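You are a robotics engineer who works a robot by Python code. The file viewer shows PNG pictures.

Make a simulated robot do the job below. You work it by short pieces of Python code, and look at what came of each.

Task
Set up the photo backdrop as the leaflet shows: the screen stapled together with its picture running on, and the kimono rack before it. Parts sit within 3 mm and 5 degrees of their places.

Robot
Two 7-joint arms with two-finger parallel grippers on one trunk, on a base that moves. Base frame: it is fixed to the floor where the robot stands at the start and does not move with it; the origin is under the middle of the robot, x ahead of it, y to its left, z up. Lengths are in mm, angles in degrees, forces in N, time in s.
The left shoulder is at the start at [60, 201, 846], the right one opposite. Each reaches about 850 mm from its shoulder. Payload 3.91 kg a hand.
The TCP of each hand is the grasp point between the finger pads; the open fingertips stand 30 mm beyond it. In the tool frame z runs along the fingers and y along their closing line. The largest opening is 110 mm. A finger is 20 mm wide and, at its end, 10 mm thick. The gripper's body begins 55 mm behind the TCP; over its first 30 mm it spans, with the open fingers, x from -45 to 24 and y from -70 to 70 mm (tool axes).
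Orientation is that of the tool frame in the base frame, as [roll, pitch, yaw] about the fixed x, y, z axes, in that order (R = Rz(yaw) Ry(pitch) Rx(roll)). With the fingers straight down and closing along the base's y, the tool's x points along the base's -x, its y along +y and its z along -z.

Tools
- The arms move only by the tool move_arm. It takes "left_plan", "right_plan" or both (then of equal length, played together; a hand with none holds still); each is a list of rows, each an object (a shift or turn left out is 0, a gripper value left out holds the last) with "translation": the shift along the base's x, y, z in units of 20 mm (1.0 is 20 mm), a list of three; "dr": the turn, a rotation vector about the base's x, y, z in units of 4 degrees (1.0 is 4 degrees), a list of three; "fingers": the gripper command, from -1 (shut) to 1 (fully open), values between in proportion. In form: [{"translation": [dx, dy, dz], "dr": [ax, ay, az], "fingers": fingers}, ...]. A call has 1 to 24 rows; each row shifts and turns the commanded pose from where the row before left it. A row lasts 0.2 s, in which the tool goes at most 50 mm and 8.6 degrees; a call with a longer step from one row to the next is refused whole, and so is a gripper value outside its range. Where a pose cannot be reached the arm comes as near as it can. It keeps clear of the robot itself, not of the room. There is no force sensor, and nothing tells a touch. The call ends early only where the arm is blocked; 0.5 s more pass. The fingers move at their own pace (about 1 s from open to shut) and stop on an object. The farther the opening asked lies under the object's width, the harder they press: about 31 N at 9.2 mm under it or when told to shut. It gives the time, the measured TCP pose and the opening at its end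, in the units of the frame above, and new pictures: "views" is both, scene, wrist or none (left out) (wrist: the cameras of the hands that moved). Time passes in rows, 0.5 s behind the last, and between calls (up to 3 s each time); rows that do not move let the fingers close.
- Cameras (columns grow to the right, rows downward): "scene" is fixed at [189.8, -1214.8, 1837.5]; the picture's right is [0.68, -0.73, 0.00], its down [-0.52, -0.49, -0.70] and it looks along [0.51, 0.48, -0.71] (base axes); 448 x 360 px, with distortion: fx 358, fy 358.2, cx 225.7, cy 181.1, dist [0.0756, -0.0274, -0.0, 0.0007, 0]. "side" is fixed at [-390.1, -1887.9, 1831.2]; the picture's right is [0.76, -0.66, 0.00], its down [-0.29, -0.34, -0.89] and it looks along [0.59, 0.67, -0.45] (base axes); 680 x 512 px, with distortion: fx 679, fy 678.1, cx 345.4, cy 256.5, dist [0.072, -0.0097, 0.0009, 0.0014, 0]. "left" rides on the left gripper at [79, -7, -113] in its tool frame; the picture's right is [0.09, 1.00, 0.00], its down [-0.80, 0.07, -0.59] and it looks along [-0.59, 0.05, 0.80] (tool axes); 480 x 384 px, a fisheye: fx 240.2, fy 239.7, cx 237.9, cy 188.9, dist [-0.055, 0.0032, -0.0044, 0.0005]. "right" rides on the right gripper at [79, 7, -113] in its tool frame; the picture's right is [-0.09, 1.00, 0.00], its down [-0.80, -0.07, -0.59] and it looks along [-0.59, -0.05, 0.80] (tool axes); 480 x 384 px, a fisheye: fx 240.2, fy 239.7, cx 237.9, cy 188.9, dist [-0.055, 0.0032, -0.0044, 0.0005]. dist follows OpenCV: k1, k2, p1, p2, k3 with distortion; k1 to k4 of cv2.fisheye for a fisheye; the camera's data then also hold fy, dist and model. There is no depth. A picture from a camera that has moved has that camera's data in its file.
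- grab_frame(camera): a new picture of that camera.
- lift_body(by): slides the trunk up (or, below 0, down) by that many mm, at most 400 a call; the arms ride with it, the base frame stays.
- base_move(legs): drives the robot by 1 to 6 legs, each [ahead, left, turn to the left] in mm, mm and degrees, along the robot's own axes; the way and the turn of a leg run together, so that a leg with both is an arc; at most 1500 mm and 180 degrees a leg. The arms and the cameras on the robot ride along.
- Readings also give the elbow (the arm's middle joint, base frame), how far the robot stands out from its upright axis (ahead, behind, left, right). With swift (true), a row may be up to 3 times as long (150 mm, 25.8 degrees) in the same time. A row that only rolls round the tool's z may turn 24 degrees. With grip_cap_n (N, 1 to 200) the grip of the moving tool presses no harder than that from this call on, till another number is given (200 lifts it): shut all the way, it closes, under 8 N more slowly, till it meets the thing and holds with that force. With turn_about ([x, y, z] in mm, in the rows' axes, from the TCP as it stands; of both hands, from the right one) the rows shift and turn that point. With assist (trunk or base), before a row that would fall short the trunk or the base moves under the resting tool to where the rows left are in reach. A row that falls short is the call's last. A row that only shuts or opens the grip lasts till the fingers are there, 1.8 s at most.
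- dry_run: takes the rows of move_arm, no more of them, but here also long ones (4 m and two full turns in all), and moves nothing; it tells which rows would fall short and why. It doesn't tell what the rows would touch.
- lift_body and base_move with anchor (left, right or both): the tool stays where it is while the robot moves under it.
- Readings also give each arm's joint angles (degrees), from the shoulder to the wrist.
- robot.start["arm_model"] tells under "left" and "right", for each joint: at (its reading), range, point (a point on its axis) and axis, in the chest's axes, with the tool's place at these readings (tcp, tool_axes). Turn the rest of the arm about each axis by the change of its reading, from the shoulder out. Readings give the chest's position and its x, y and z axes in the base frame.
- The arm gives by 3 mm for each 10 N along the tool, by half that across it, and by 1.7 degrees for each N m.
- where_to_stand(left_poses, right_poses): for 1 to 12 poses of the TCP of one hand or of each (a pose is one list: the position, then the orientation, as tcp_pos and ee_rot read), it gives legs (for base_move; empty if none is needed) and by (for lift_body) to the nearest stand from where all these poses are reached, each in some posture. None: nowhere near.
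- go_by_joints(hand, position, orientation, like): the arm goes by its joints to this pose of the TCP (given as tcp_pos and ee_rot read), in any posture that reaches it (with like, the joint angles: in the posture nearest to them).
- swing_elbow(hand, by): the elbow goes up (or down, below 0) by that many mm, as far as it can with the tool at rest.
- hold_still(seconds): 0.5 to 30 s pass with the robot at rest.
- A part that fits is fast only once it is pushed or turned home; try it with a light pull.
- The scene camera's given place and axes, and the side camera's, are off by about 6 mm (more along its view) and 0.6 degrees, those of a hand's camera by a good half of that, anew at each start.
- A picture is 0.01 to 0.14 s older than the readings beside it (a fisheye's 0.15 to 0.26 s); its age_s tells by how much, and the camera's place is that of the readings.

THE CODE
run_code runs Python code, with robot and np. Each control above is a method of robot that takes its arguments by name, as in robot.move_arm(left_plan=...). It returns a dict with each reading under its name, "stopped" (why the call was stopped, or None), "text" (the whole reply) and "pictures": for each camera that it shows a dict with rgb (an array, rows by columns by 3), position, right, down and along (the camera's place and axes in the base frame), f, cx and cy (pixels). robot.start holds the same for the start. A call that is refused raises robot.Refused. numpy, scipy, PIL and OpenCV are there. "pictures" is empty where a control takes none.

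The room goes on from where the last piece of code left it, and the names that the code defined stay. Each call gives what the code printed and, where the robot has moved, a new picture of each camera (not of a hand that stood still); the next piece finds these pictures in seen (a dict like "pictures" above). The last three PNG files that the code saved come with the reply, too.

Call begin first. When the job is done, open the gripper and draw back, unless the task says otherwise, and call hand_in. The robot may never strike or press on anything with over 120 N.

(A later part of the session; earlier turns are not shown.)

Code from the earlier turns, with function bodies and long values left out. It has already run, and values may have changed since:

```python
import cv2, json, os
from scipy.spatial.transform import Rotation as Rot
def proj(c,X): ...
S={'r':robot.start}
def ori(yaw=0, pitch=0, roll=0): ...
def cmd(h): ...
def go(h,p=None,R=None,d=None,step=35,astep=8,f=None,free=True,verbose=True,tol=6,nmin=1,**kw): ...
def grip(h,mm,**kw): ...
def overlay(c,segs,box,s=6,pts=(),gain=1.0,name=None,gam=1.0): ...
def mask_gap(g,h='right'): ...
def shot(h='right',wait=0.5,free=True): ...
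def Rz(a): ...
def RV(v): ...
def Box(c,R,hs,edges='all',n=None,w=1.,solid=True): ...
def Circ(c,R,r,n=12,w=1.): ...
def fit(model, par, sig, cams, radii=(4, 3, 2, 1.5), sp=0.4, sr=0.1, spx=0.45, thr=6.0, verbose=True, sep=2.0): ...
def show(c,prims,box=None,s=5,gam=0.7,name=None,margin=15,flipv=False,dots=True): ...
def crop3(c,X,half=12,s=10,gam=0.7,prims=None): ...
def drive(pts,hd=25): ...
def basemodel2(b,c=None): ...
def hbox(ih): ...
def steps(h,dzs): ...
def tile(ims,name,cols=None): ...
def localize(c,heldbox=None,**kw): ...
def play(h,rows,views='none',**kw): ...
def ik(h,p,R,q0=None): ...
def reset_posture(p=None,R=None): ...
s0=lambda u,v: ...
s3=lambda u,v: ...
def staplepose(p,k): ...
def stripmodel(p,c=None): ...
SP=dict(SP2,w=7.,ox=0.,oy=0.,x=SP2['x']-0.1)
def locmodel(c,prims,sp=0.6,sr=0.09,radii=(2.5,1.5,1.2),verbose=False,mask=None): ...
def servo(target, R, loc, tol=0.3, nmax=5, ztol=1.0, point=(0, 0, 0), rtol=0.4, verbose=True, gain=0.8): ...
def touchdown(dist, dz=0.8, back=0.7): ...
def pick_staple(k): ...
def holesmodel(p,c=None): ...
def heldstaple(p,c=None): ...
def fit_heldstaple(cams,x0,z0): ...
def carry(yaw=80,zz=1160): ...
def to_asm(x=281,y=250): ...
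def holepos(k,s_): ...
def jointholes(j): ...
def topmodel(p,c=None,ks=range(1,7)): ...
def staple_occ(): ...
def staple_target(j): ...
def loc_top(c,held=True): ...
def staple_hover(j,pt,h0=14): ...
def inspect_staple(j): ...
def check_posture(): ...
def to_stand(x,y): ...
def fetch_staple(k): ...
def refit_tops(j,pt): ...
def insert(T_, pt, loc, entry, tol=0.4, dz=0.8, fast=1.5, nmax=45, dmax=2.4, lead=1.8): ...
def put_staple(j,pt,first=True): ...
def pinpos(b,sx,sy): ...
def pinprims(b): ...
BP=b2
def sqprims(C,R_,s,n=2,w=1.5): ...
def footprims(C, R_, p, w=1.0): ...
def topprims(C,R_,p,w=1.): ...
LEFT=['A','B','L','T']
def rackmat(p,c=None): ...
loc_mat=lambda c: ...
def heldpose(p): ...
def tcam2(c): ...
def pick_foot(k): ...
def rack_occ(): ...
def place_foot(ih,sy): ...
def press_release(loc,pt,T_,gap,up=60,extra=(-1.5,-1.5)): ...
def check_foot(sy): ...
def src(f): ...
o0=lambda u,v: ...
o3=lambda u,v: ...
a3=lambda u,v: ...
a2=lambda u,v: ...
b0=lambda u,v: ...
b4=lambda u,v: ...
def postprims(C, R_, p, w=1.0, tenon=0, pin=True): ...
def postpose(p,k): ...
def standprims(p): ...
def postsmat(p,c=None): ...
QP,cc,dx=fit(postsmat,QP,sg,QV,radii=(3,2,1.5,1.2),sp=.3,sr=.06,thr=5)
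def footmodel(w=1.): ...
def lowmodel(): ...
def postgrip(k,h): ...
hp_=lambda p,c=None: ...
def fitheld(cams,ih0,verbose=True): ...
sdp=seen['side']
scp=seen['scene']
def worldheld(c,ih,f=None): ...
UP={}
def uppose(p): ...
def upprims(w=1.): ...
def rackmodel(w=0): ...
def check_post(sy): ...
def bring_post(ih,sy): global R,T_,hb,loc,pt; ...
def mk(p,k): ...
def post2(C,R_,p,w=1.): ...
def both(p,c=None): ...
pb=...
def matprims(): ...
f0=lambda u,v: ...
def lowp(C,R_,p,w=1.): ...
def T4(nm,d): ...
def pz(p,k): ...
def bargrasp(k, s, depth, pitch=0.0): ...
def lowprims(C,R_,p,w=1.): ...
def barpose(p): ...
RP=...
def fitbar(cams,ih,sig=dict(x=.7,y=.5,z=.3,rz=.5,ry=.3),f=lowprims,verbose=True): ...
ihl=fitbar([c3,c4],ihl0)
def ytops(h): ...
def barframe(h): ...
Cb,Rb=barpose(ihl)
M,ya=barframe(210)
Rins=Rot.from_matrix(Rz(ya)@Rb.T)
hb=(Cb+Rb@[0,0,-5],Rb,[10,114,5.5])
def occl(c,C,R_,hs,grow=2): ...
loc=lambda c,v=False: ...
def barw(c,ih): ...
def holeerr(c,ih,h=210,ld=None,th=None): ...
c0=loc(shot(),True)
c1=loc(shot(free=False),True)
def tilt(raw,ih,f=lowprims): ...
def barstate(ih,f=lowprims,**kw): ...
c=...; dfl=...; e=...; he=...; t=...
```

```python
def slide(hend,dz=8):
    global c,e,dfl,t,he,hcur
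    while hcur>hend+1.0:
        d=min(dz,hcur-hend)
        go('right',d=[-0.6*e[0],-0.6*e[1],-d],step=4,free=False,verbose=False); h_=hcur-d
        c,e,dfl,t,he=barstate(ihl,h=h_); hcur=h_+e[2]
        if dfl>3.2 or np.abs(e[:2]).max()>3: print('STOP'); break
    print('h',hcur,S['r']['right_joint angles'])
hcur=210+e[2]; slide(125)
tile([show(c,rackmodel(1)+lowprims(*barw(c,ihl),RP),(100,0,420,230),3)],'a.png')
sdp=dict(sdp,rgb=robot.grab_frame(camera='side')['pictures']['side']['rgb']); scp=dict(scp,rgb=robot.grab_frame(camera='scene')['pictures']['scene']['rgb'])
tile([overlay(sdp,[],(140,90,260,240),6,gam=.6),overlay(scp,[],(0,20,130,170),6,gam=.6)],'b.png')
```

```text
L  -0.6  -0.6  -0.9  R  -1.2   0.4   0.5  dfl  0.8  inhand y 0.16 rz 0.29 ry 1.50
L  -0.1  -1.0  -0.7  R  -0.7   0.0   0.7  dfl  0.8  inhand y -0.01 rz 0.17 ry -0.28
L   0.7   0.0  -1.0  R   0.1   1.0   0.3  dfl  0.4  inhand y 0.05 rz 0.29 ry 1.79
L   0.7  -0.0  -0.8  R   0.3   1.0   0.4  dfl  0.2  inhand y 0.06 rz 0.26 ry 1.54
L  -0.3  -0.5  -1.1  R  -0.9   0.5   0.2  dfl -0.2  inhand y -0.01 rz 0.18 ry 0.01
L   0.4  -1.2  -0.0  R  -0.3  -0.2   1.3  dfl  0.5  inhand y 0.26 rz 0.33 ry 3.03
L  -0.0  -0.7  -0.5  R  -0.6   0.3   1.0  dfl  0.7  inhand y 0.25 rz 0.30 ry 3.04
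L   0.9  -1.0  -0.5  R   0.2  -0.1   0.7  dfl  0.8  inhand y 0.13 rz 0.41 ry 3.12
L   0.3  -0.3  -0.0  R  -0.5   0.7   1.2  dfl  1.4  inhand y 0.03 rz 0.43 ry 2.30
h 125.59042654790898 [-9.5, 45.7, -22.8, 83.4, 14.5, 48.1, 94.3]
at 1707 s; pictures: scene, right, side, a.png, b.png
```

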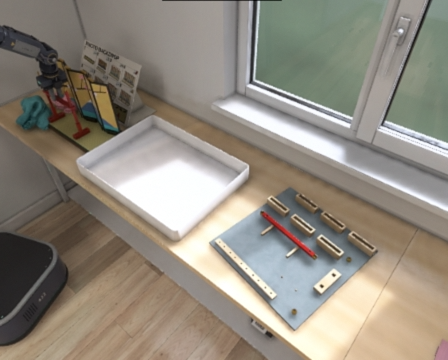

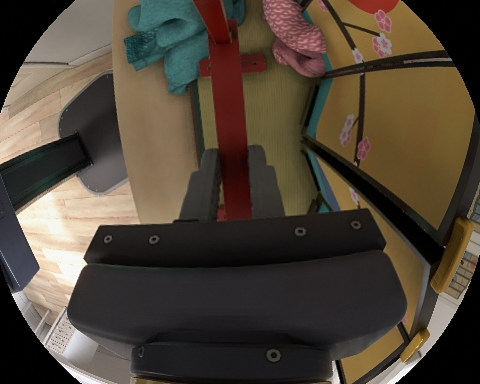

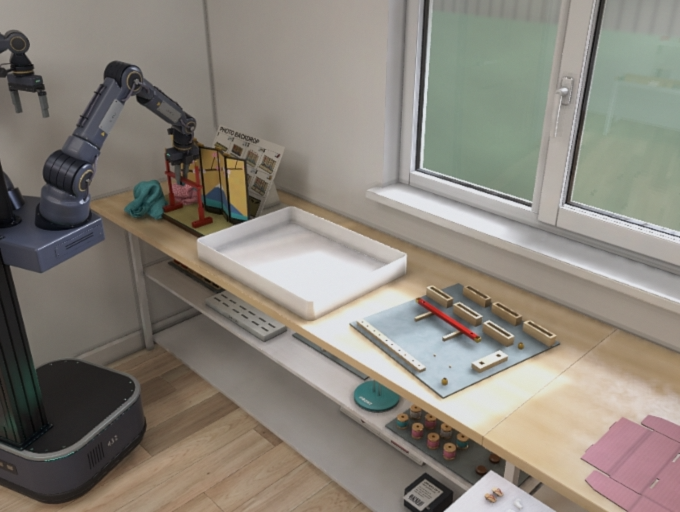

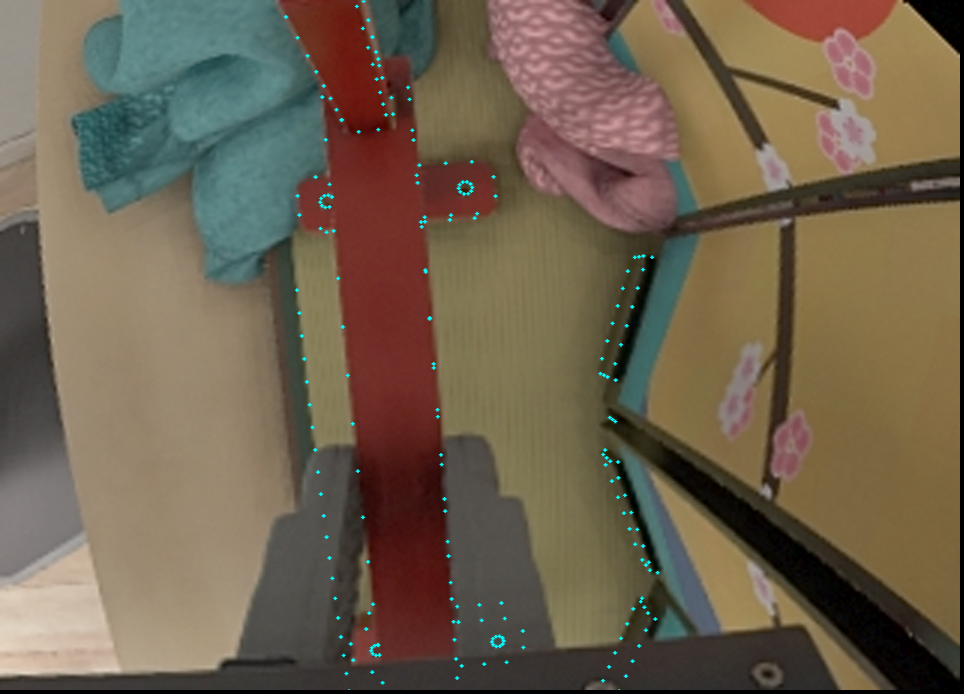

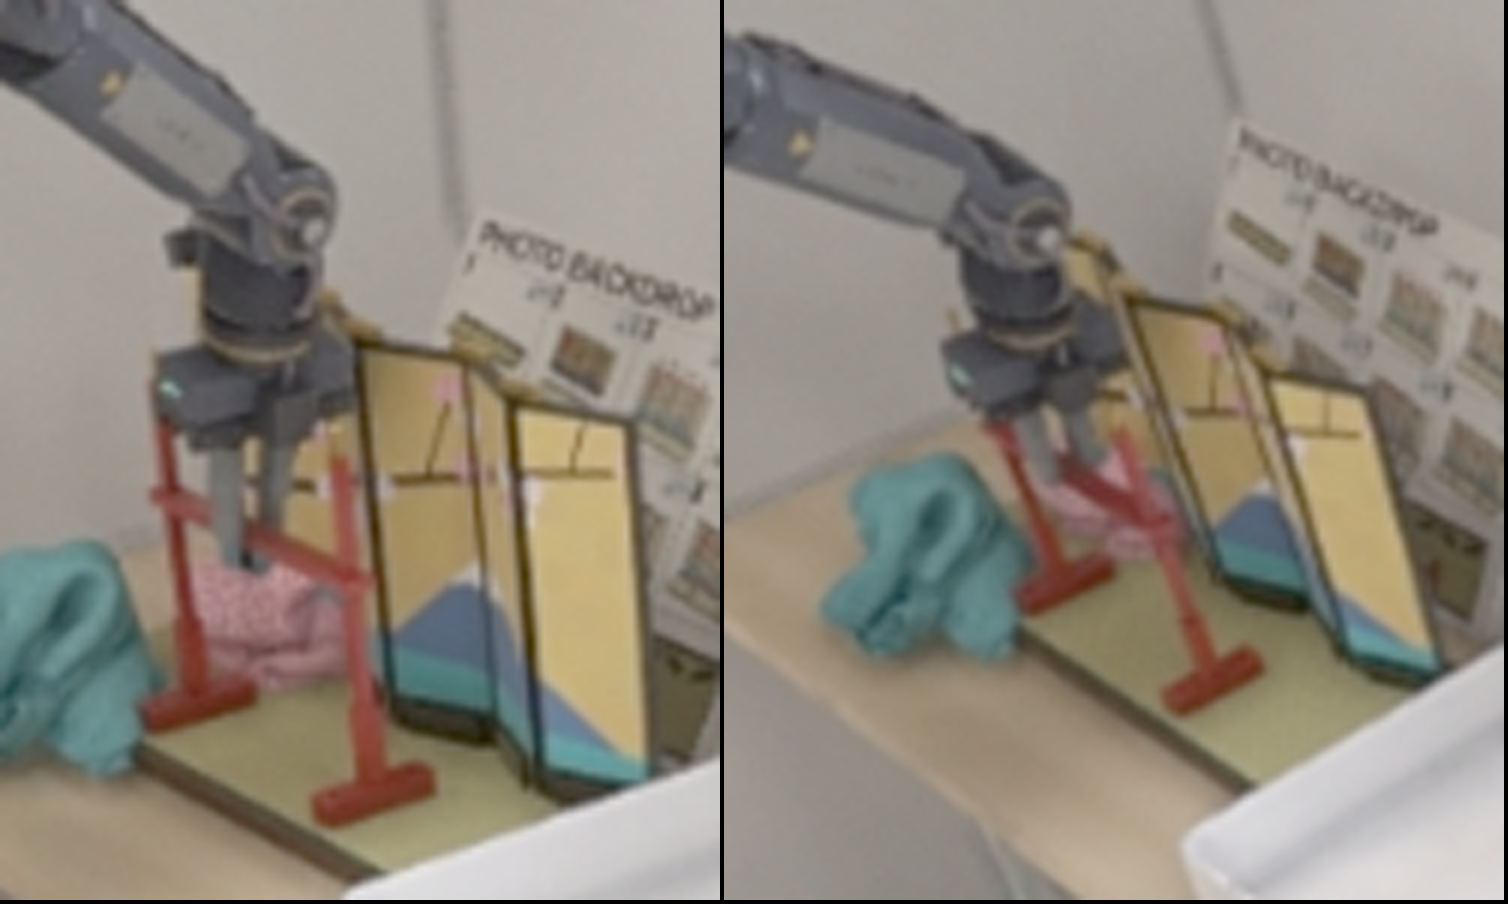

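```python
slide(82,7); slide(54,4)
sdp=dict(sdp,rgb=robot.grab_frame(camera='side')['pictures']['side']['rgb']); scp=dict(scp,rgb=robot.grab_frame(camera='scene')['pictures']['scene']['rgb'])
tile([show(c,rackmodel(1)+lowprims(*barw(c,ihl),RP),(100,0,420,230),3)],'a.png')
tile([overlay(sdp,[],(140,90,260,240),6,gam=.6),overlay(scp,[],(0,20,130,170),6,gam=.6)],'b.png')
```

```text
L   0.4  -1.1  -0.1  R  -0.3  -0.2   1.0  dfl  1.8  inhand y 0.20 rz 0.41 ry 3.57
L   0.8   0.1  -1.6  R   0.1   1.1  -0.5  dfl  0.8  inhand y 0.08 rz 0.44 ry 2.67
L   0.1  -0.8  -0.3  R  -0.5   0.1   1.0  dfl  1.1  inhand y 0.10 rz 0.44 ry 2.60
L   0.7   0.0  -0.1  R  -0.3   0.9   1.3  dfl  1.7  inhand y 0.07 rz 0.47 ry 3.08
L  -0.2  -0.4  -1.7  R  -1.3   0.5  -0.4  dfl  0.7  inhand y 0.18 rz 0.38 ry 3.05
L   0.6   0.9   0.2  R  -0.1   1.8   1.4  dfl  1.5  inhand y 0.11 rz 0.46 ry 2.74
L   0.3  -0.9  -0.8  R  -0.7   0.0   0.2  dfl  1.2  inhand y 0.14 rz 0.45 ry 3.40
h 81.69908787970752 [-6.7, 50.2, -21.3, 83.8, 16.1, 43.1, 91.8]
L   0.4  -0.6  -0.2  R  -0.2   0.3   1.0  dfl  1.6  inhand y 0.11 rz 0.44 ry 2.97
L  -0.2  -0.6  -1.3  R  -0.8   0.3  -0.0  dfl  0.9  inhand y 0.17 rz 0.43 ry 3.58
L   0.6  -0.5  -0.7  R  -0.1   0.4   0.5  dfl  0.8  inhand y -0.12 rz 0.07 ry -0.74
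L  -0.4  -0.1   0.3  R  -0.9   0.8   1.5  dfl  1.7  inhand y -0.05 rz 0.24 ry 0.50
L  -0.1   0.6  -0.8  R  -0.6   1.5   0.2  dfl  1.4  inhand y 0.18 rz 0.31 ry 2.67
L   0.6  -0.3  -1.1  R   0.0   0.6   0.2  dfl  1.0  inhand y -0.03 rz 0.16 ry -0.31
L   0.9  -1.1   0.2  R   0.2  -0.2   1.4  dfl  1.8  inhand y -0.02 rz 0.29 ry -0.02
h 54.8006012058932 [-4.9, 53.3, -20.2, 83.4, 16.9, 40.2, 90.3]
at 1725 s; pictures: scene, right, side, a.png, b.png
```

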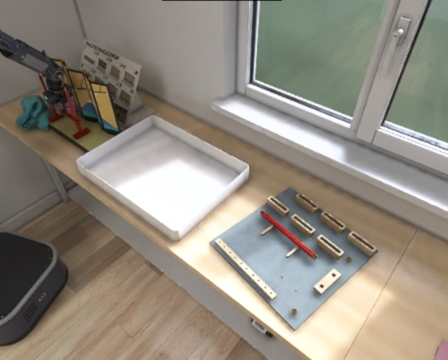

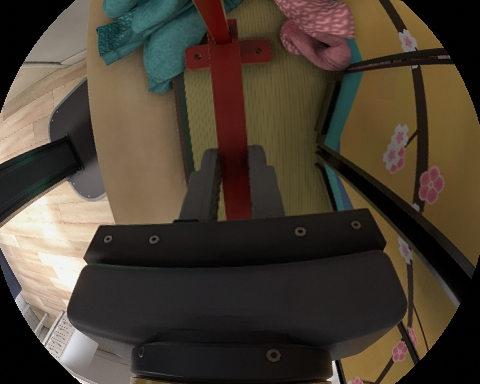

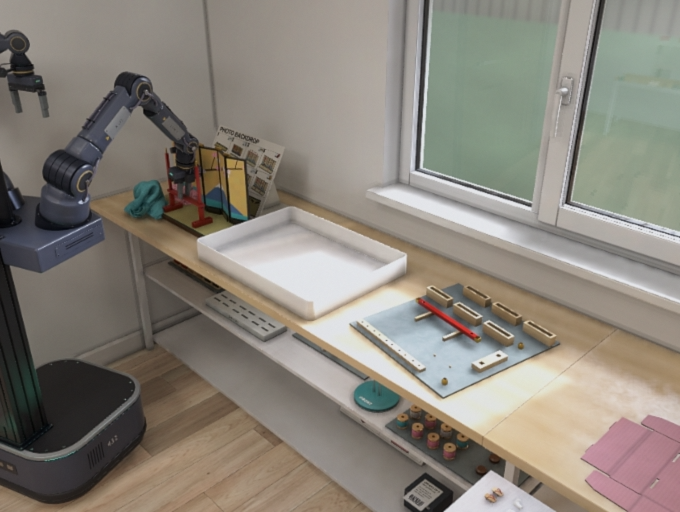

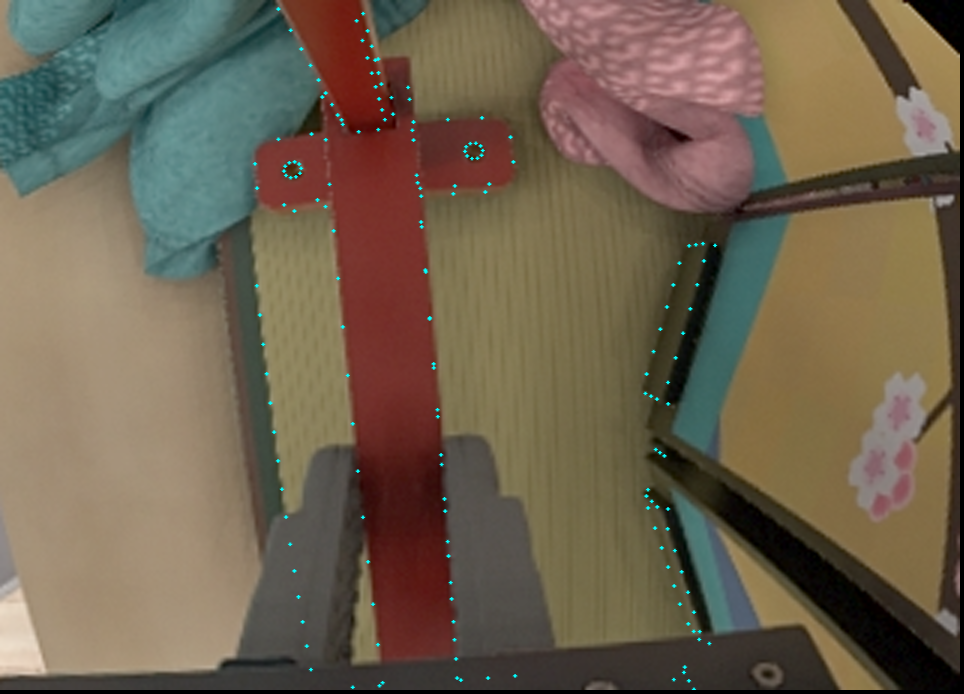

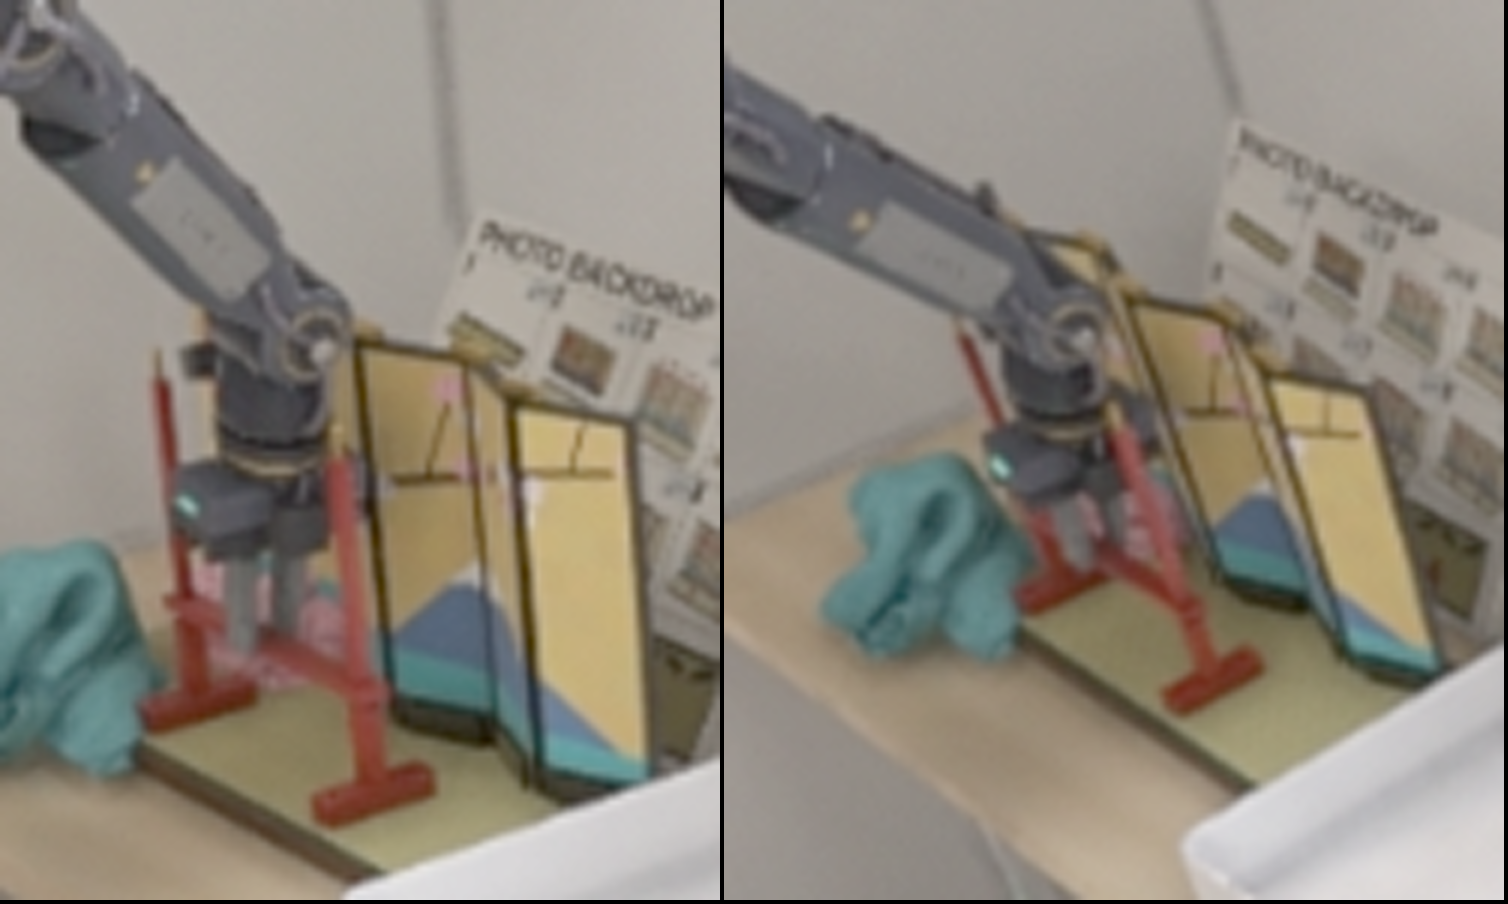

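```python
for k in range(12):
    go('right',d=[-0.4*e[0],-0.4*e[1],-1.3],free=False,verbose=False); c,e,dfl,t,he=barstate(ihl,h=49.5)
    if dfl>4.2: break
```

```text
L   0.4  -1.0   2.3  R  -0.3  -0.1   3.4  dfl  0.6  inhand y -0.02 rz 0.38 ry -0.17
L  -0.2  -0.2   1.9  R  -0.9   0.7   3.1  dfl  1.6  inhand y -0.01 rz 0.16 ry -0.44
L   0.8  -0.0   0.3  R   0.0   0.8   1.6  dfl  1.3  inhand y -0.00 rz 0.33 ry 0.37
L   1.0  -0.5  -0.7  R   0.0   0.4   0.5  dfl  1.6  inhand y -0.01 rz 0.32 ry 0.16
L   1.0  -0.7  -1.1  R   0.1   0.1  -0.2  dfl  2.4  inhand y -0.01 rz 0.41 ry -0.12
L   1.1  -0.8  -1.2  R   0.5   0.1  -0.2  dfl  3.6  inhand y -0.04 rz 0.38 ry 0.40
L   0.7  -0.7  -1.2  R   0.1   0.2  -0.3  dfl  4.8  inhand y -0.03 rz 0.37 ry 0.04
at 1732 s; pictures: scene, right, side
```

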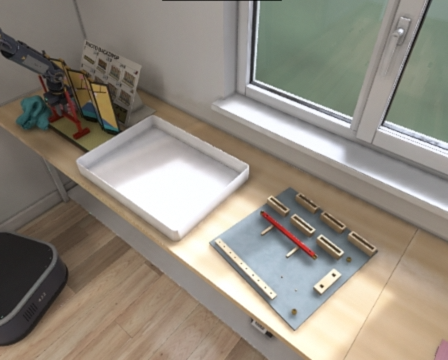

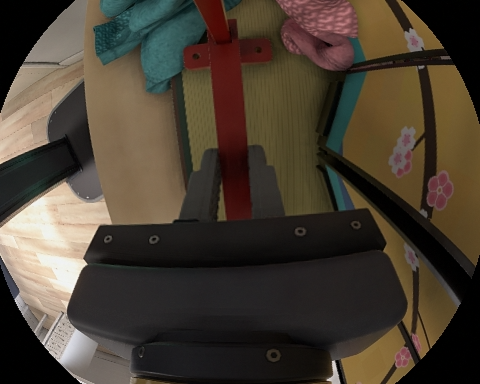

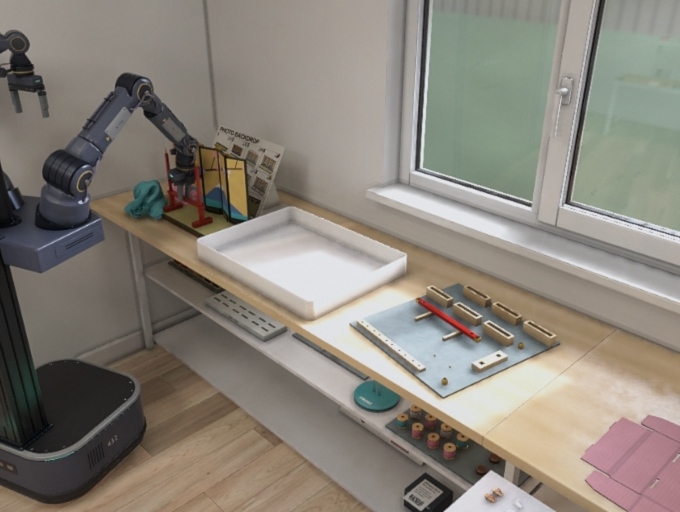

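```python
Cw,Rw=barw(c,ihl); print(Cw)
go('right',d=[0,0,3.0],free=False,verbose=False); grip('right',32)
go('right',d=[0,0,20],step=7,verbose=False); go('right',d=[-6,0,40],step=12); go('right',d=[-10,0,80],step=15); go('right',d=[-20,0,75],step=20); 
LB=dict(Lx=Cw[0],Ly=Cw[1],Lz=Cw[2],La=ya,Lt=0.)
def lbpose(p): return np.array([p['Lx'],p['Ly'],p['Lz']]),Rz(p['La'])@RV([p['Lt'],0,0])
def lbprims(p=None,w=1.): return lowprims(*lbpose(p or LB),RP,w)[:1]
def rackmodel(w=0): return lowmodel()+upprims(w)+lbprims(w=w)
grip('right',70); vs=[]
for p,a in(([680,304,1100],(3.5,0)),([640,304,1010],(3.5,20)),([635,240,985],(3.5,20)),([625,370,1000],(3.5,20))):
    go('right',[min(p[0],cmd('right')['p'][0]),cmd('right')['p'][1],cmd('right')['p'][2]],ori(*a),verbose=False,tol=9); go('right',p,verbose=False,tol=9)
    k=localize(shot(),verbose=False,model=rackmodel()); k['mask']=mask_gap(k['gap']); vs.append(k); print(S['r']['right_joint angles'])
go('right',[630,300,1120],ori(3.5),verbose=False,tol=9)
LB,cc,_=fit(lambda p,c:lbprims(p)+upprims()+lowmodel(),LB,dict(Lx=1,Ly=1,Lz=2,La=.5,Lt=1),vs,radii=(2.5,1.5,1.2),sp=.35,sr=.06,thr=5)
tile([show(k,rackmodel(1),(60,0,420,220),2.2) for k in cc],'a.png',2); LBC=cc
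```

```text
[707.22 303.65 872.75]
right cmd [699.27 308.68 954.44] err [ 0.93 -0.28  1.16] rerr [ 0.06 -0.13 -0.07] gap 31.9 q4 85.3
right cmd [ 689.4   308.64 1034.61] err [-0.1  -1.24 -1.61] rerr [ 0.05 -0.11 -0.06] gap 31.9 q4 85.3
right cmd [ 669.39  308.49 1109.41] err [ 0.71 -0.19  1.29] rerr [ 0.04 -0.1  -0.05] gap 31.9 q4 84.4
[-15.1, 34.3, -12.9, 78.2, -13.7, 70.3, 29.7]
[-26.5, 32.9, -22.2, 107.8, -34.7, 30.5, 55.1]
[-21.6, 30.2, -26.6, 116.0, -39.1, 21.0, 52.4]
[-33.9, 40.1, -22.5, 103.5, -32.8, 31.9, 61.9]
n [260, 254, 234, 230] med|e| 0.16 Lx=707.42(0.23) Ly=304.14(0.30) Lz=873.30(0.29) La=3.38(0.20) Lt=0.03(0.25)
at 1753 s; pictures: scene, right, side, a.png
```

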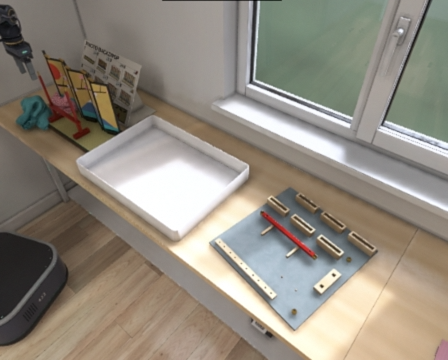

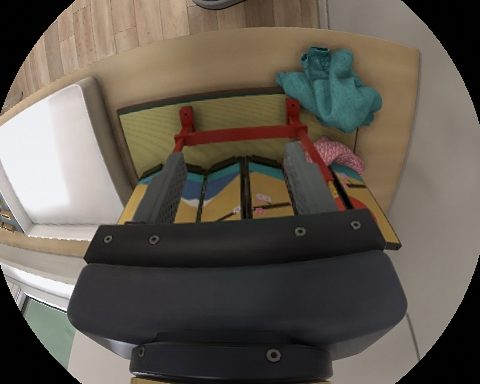

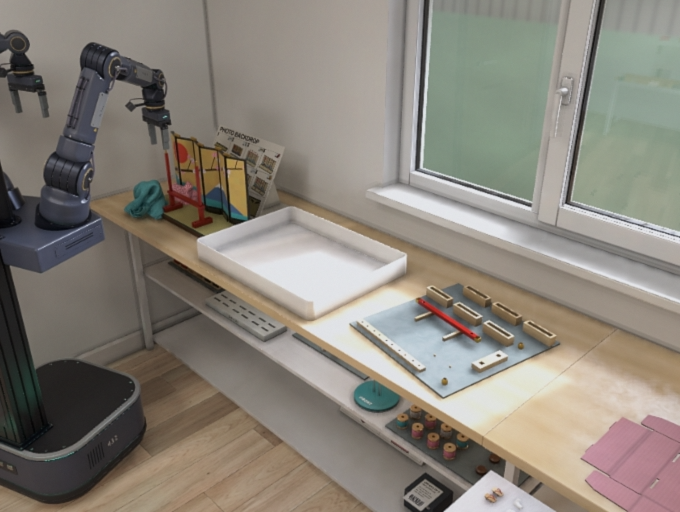

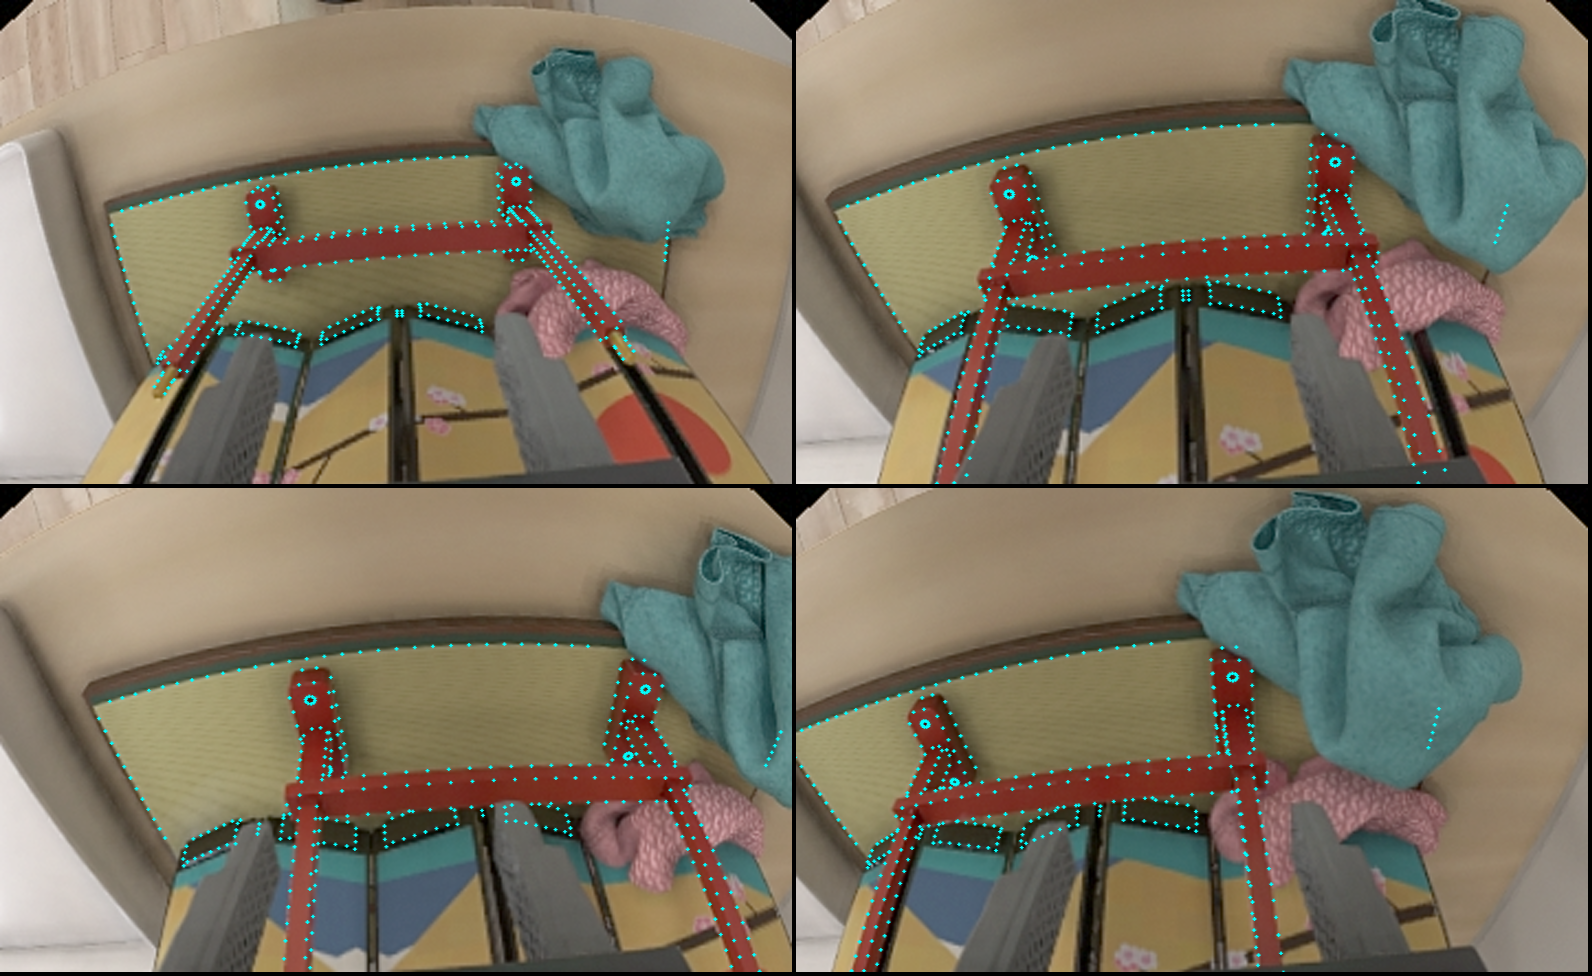

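```python
grip('right',50); UV2=[]
for p,a in(([700,304,1095],(3.5,0)),([700,400,1090],(3.5,5)),([713,205,1090],(3.5,5)),([665,150,1095],(-86,0)),([655,350,1095],(-86,0)),([665,255,1095],(90,0)),([655,450,1095],(90,0))):
    go('right',p,ori(*a),verbose=False,tol=9); k=localize(shot(),verbose=False,model=rackmodel()); k['mask']=mask_gap(k['gap']); UV2.append(k); print(S['r']['right_joint angles'])
go('right',[660,280,1140],ori(10),verbose=False,tol=9)
def both2(p,c=None):
    q=dict(QP,hs=p['hs'],hp=p['hp'],rp=p['rp']); pr=[]
    for k in 'LR':
        C,R_=uppose(mk(p,k)); pr+=post2(C,R_,q)
    return pr+footmodel()+basemodel2(BP)+lbprims()
p=dict(pb,hp=231.5); sg=dict(hs=1,rp=.2)
for k in 'LR': sg.update({k+'x':.25,k+'y':.25,k+'z':.4,k+'rx':.4,k+'ry':.4})
pb2,cc,dx=fit(both2,p,sg,UV2,radii=(2.5,1.5,1.2),sp=.35,sr=.06,thr=5); UV2=cc
ims=[]
for k in 'LR':
    C,R_=uppose(mk(pb2,k)); print(k,C,C+R_@[0,0,225])
    tip=[Circ(C+R_@[0,0,231.5],R_,2.2,n=10)]
    ims+=[crop3(c,C+R_@[0,0,pb2['hs']+12],14,8,prims=both2(pb2)+tip) for c in cc]
tile(ims,'a.png',7)
```

```text
[-13.1, 36.7, -12.4, 74.8, -13.7, 70.4, 28.5]
[-21.0, 45.6, -11.9, 66.3, -14.9, 69.2, 37.7]
[-5.2, 28.1, -15.0, 83.5, -15.7, 62.1, 18.6]
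[-16.0, 22.4, -34.7, 92.0, -7.2, 63.6, 96.7]
[-29.5, 38.2, -27.0, 79.5, -3.8, 68.1, 118.9]
[2.5, 27.5, 6.9, 86.7, -24.7, 69.4, -52.6]
[-15.9, 48.6, 8.7, 63.4, -25.6, 77.5, -36.1]
n [285, 245, 255, 147, 158, 213, 117] med|e| 0.17 hs=209.96(0.41) rp=2.96(0.05) Lx=700.52(0.16) Ly=404.12(0.16) Lz=814.14(0.34) Lrx=-0.07(0.05) Lry=-0.01(0.06) Rx=713.12(0.17) Ry=203.93(0.16) Rz=813.43(0.35) Rrx=-0.18(0.06) Rry=-0.03(0.06)
L [700.52 404.12 814.14] [ 700.49  404.41 1039.14]
R [713.12 203.93 813.43] [ 713.02  204.62 1038.43]
at 1778 s; pictures: scene, right, side, a.png
```

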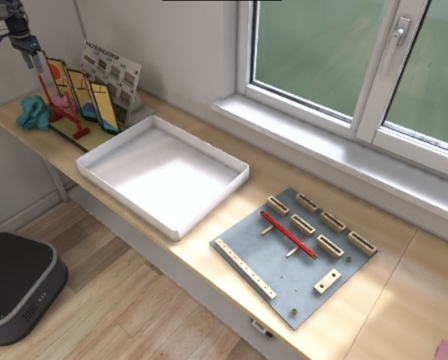

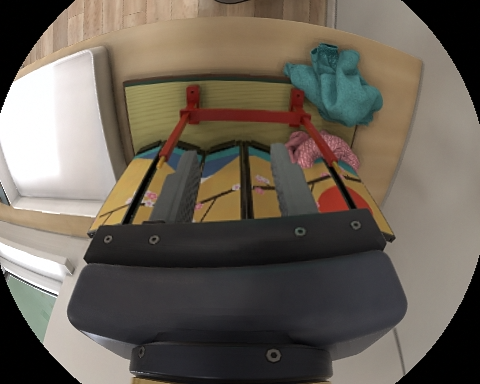

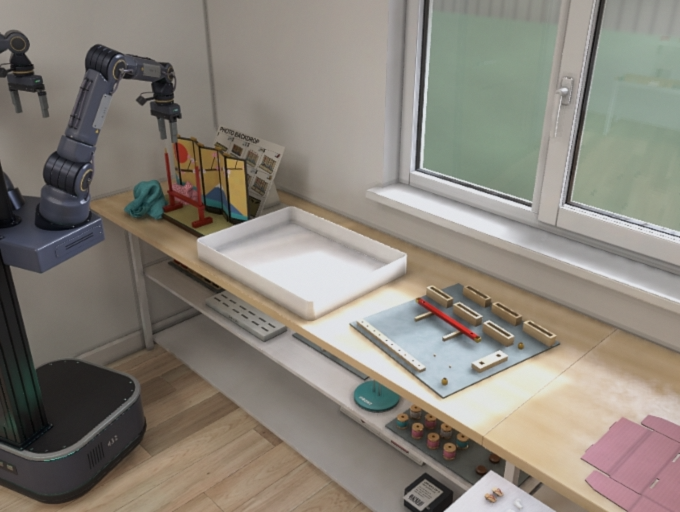

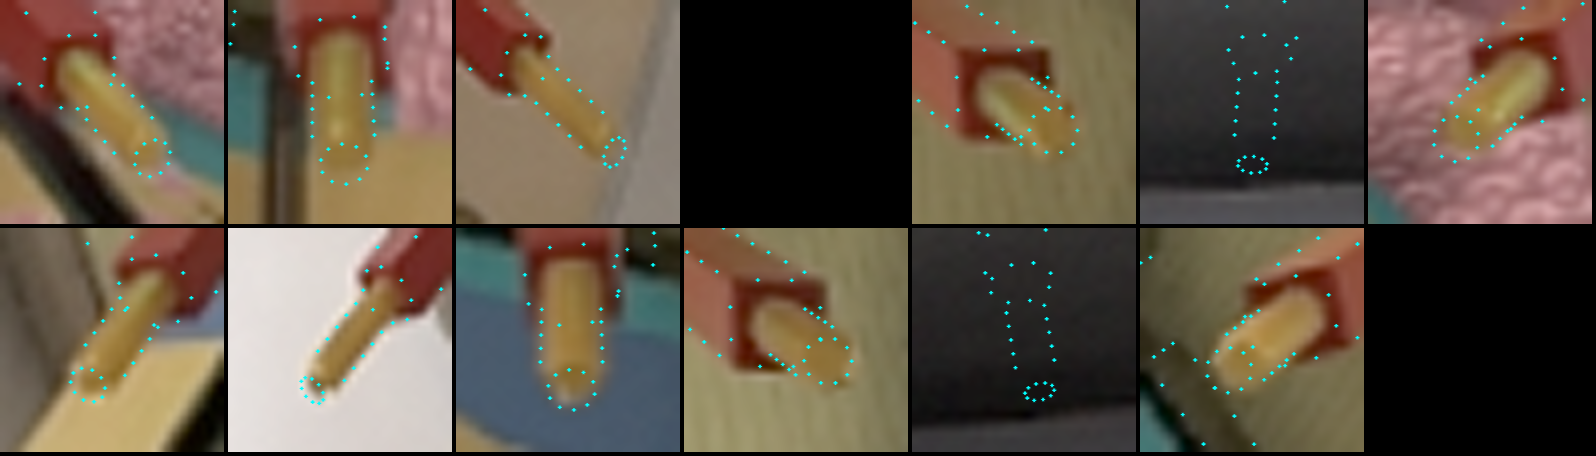

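```python
for k,s_ in(('L',1),('R',-1)): UP[s_]=mk(pb2,k)
QP.update(hp=230.5)
carry(10,1160); check_posture(); drive([(190,-500),(250,-810)]); check_posture()
grip('right',80); vs=[]
for p,a in(([900,-840,930],(-6.4,0)),([905,-930,890],(-6.4,0)),([920,-750,895],(-6.4,0)),([880,-790,890],(-96,0)),([905,-950,895],(-96,0))):
    go('right',p,ori(*a),verbose=False,tol=9); vs.append(loc_mat(shot())); print(S['r']['right_joint angles'],vs[-1]['dx'])
def topprims(C,R_,p,w=1.):
    pr=[Box(C+R_@[0,0,-p['th']/2],R_,[p['tw']/2,p['tl']/2,p['th']/2],edges='all',n=(2,24,0),w=w)]
    return pr+[Circ(C+R_@[0,s_*p['td'],0],R_,p['tr'],n=12,w=w) for s_ in(-1,1)]
RP['Tr']=0.
RP,cc,_=fit(lambda p,c:rackmat(p)+stripmodel(SP)+standprims(QP),RP,dict(Tx=1,Ty=1,Tz=1.,Ta=.5,Tr=1,tl=.7,td=.5,tr=.4,th=.7,tw=.5),vs,radii=(2.5,1.5,1.2),sp=.5,sr=.08,thr=5); TBV=cc
tile([show(k,matprims(),(60,0,420,200),2.2) for k in cc[:4]],'a.png',2)
C,R_=pz(RP,'T'); tile([crop3(cc[i],C+R_@[0,s_*112,0],30,6.5,prims=rackmat(RP)) for i,s_ in((1,-1),(2,1),(3,1),(4,-1))],'b.png')
```

```text
base [ 248.  -810.8   24.1] chest [250.7, -812.9, 1133.1]
[-0.2, 53.4, -16.0, 71.1, -8.6, 53.4, 26.0] [-0.    0.54  0.35 -0.01  0.01  0.04]
[10.8, 52.8, -15.6, 74.1, -8.7, 47.3, 16.0] [-0.37 -0.86  0.07 -0.09  0.03  0.03]
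[-4.4, 67.7, -15.3, 53.1, -6.9, 59.7, 32.3] [-0.04  0.01  0.59 -0.11  0.03 -0.01]
[-13.8, 63.0, -34.6, 72.0, 14.0, 49.5, 107.7] [-0.6  -0.11  1.59  0.06  0.1  -0.02]
[1.9, 55.4, -34.8, 74.4, 12.5, 48.2, 90.8] [ 0.09 -0.14  1.4   0.04  0.1  -0.08]
n [127, 127, 124, 139, 116] med|e| 0.15 Tx=896.69(0.14) Ty=-836.26(0.16) Tz=811.80(0.34) Ta=-6.44(0.04) Tr=0.33(0.46) tl=259.12(0.38) td=99.77(0.14) tr=3.42(0.06) th=12.68(0.39) tw=12.80(0.09)
at 1801 s; pictures: scene, right, left, side, a.png, b.png
```

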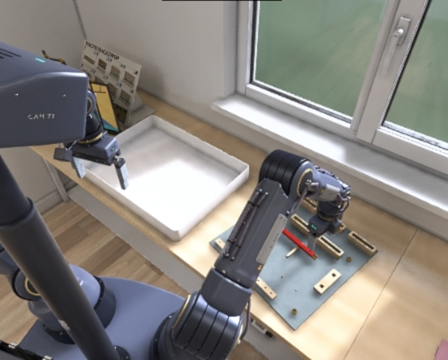

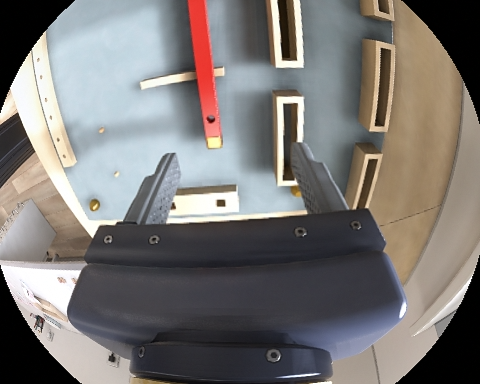

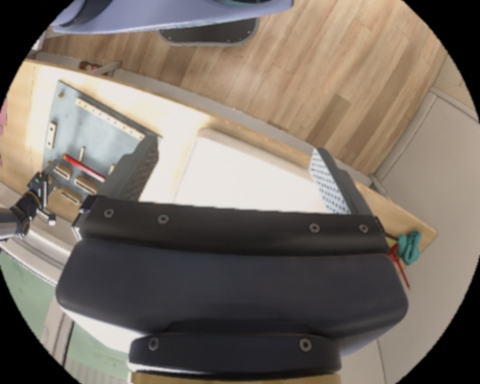

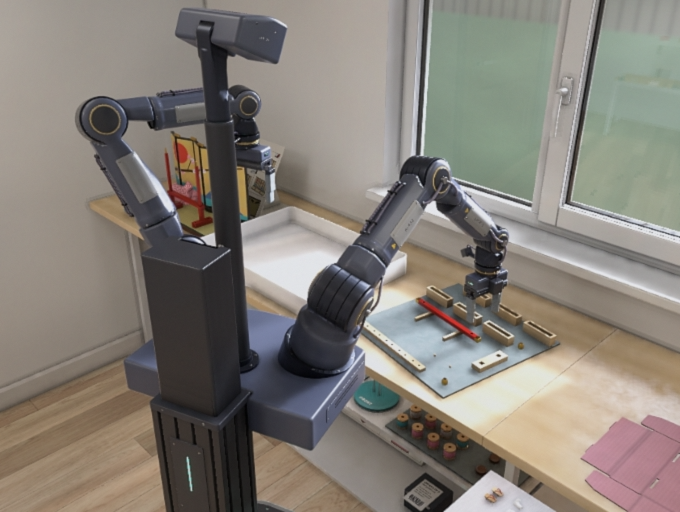

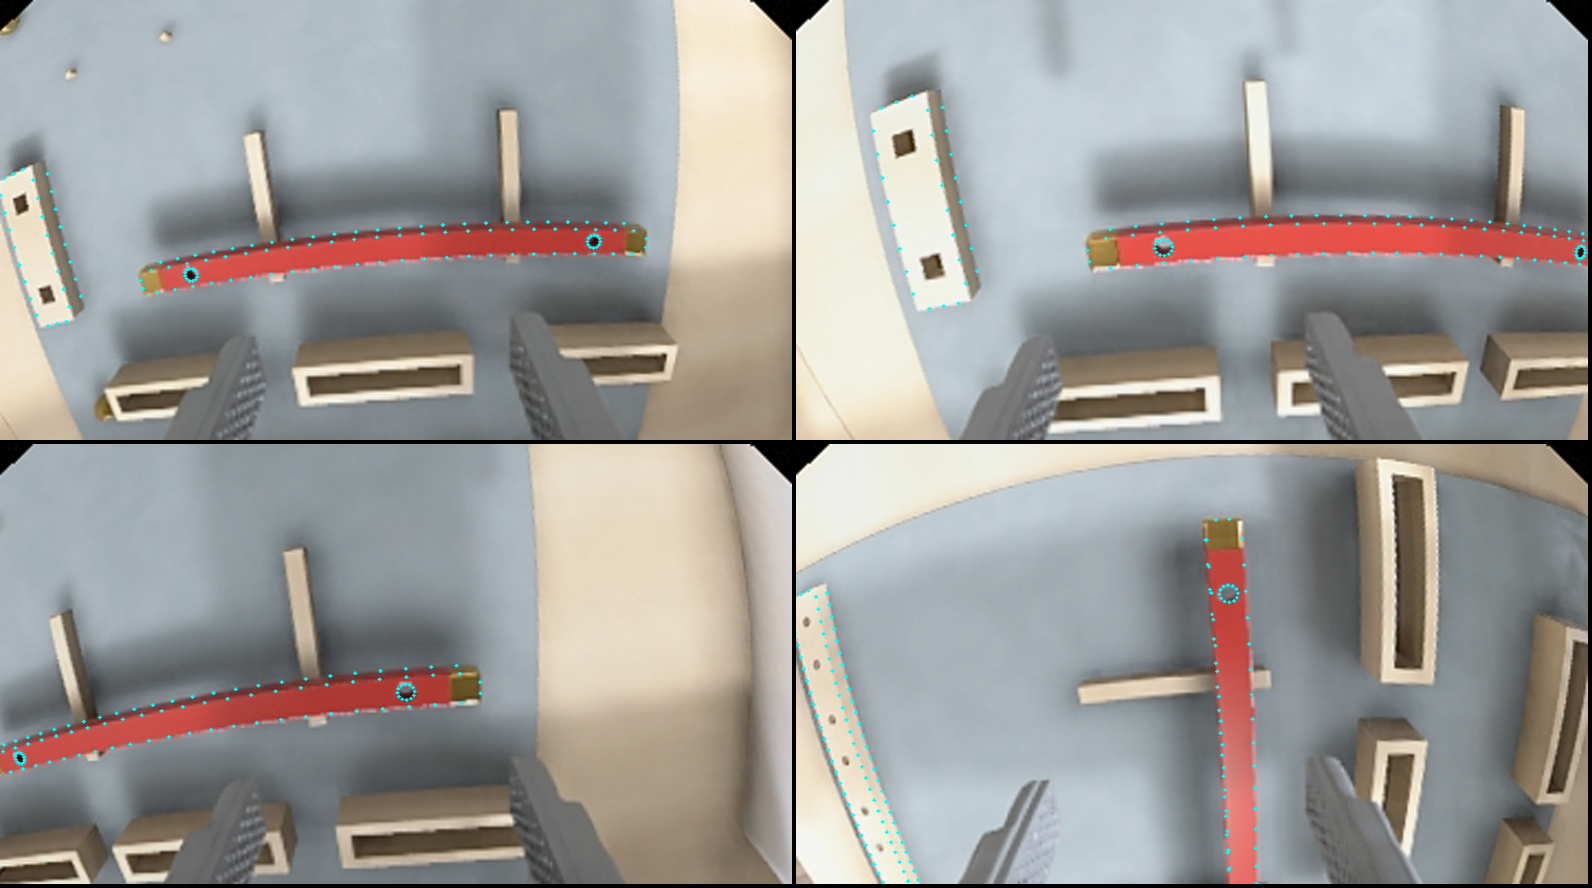

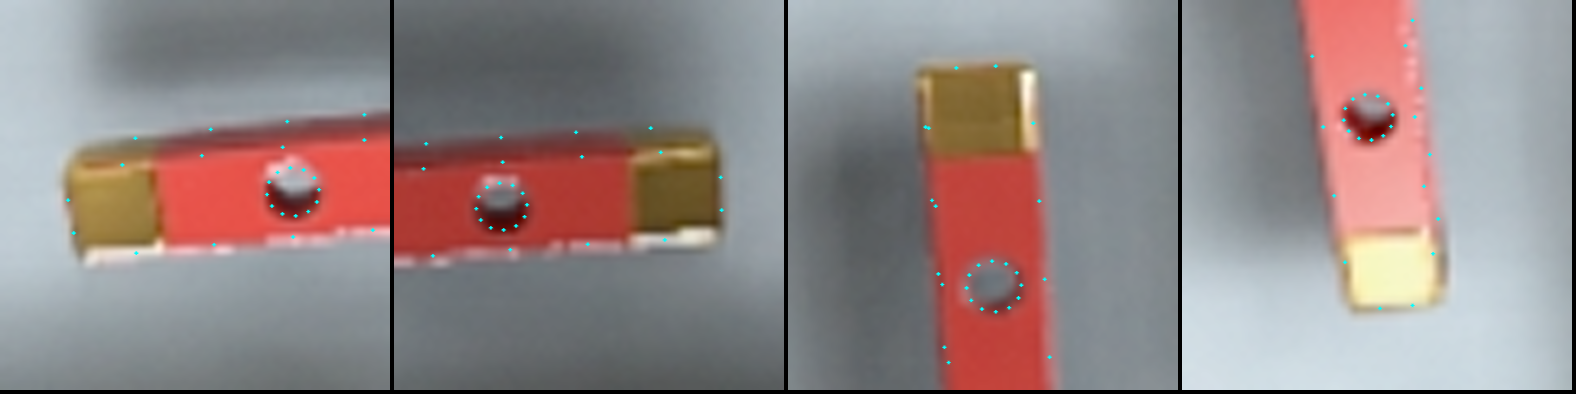

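```python
RP.update(Tr=0.,td=99.9)
G,Rg=bargrasp('T',14,0,0); gl=np.array([0,0.2,15.]); grip('right',24,grip_cap_n=200)
go('right',G-Rg.apply(gl)+[0,0,75],Rg,tol=9); check_posture(); go('right',G-Rg.apply(gl)+[0,0,30],Rg,step=20,tol=9)
c0=servo(G+[0,0,26],Rg,loc_mat,tol=0.8,point=gl,rtol=0.35)
go('right',d=[0,0,-25],step=6,free=False,verbose=False); c1=servo(G,Rg,loc_mat,tol=0.5,point=gl,rtol=0.6)
gp=grip('right',0); print(gp); c2=loc_mat(shot(free=False))
C,R_=pz(RP,'T'); Ti=c2['T'][1].inv(); pin=Ti.apply(C-c2['T'][0]); rin=(Ti*Rot.from_matrix(R_)*ori(-90,0)).as_rotvec(degrees=True); print(pin,rin)
assert 11<gp<15.5
steps('right',[2,3,5]); go('right',d=[0,0,40],step=8); LEFT.remove('T'); c3=shot(); go('right',d=[-60,10,50],step=20,tol=9); c4=shot()
iht0=dict(x=pin[0],y=0.2,z=pin[2],rx=0.,ry=rin[1],rz=0.2,pitch=0.)
for k in(c1,c2,c3,c4): fitbar([k],iht0,f=topprims)
iht=fitbar([c3,c4],iht0,f=topprims)
tile([show(tcam2(k),topprims(*barpose(iht),RP),(185,0,285,230),4.5) for k in(c2,c3,c4)],'a.png'); print(S['r']['right_joint angles'])
```

```text
right cmd [ 898.06 -822.32  901.8 ] err [1.24 2.22 0.2 ] rerr [-0.18  0.22 -0.16] gap 24.2 q4 69.3
posture [9.8, 56.9, 3.7, 69.2, -28.7, 54.7, 129.5]
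right cmd [ 898.06 -822.32  856.8 ] err [-0.26  0.12 -0.1 ] rerr [-0.29  0.13  0.04] gap 24.2 q4 68.6
  e [-0.27 -0.12  5.18] r [-0.17  0.23  0.1 ]
  e [-0.1  -0.04  1.29] r [-0.18  0.28  0.09]
  e [ 0.07 -0.75  0.55] r [-0.18  0.27  0.14]
  e [ 0.61 -0.89  1.73] r [-0.2   0.23  0.12]
  e [-0.08 -0.45 -0.45] r [-0.19  0.27  0.1 ]
13.2
[-13.55   0.07  15.18] [-0.13 -0.08 -0.19]
827.2/826.9 830.2/829.8 835.2/835.3
right cmd [ 897.73 -821.42  875.19] err [-1.33  0.12  0.41] rerr [ 0.03 -0.15 -0.28] gap 13.2 q4 69.9
right cmd [ 837.08 -811.25  925.39] err [-1.18 -1.45  1.11] rerr [-0.09 -0.08 -0.15] gap 13.2 q4 85.7
n [40] med|e| 0.34 x=-13.45(0.13) y=0.14(0.11) z=15.12(0.29) rz=0.14(0.08) ry=-0.04(0.29)
n [31] med|e| 0.35 x=-13.65(0.15) y=0.11(0.18) z=15.14(0.29) rz=-0.28(0.13) ry=-0.03(0.29)
n [31] med|e| 0.43 x=-13.68(0.14) y=-0.10(0.20) z=15.06(0.30) rz=-0.01(0.13) ry=0.05(0.29)
n [29] med|e| 0.39 x=-13.70(0.14) y=-0.15(0.18) z=15.09(0.29) rz=0.05(0.12) ry=0.02(0.29)
n [30, 29] med|e| 0.36 x=-13.71(0.10) y=-0.15(0.14) z=14.99(0.29) rz=0.05(0.09) ry=0.14(0.28)
[5.4, 47.8, 1.9, 85.6, -29.0, 48.9, 136.2]
at 1819 s; pictures: scene, right, side, a.png
```

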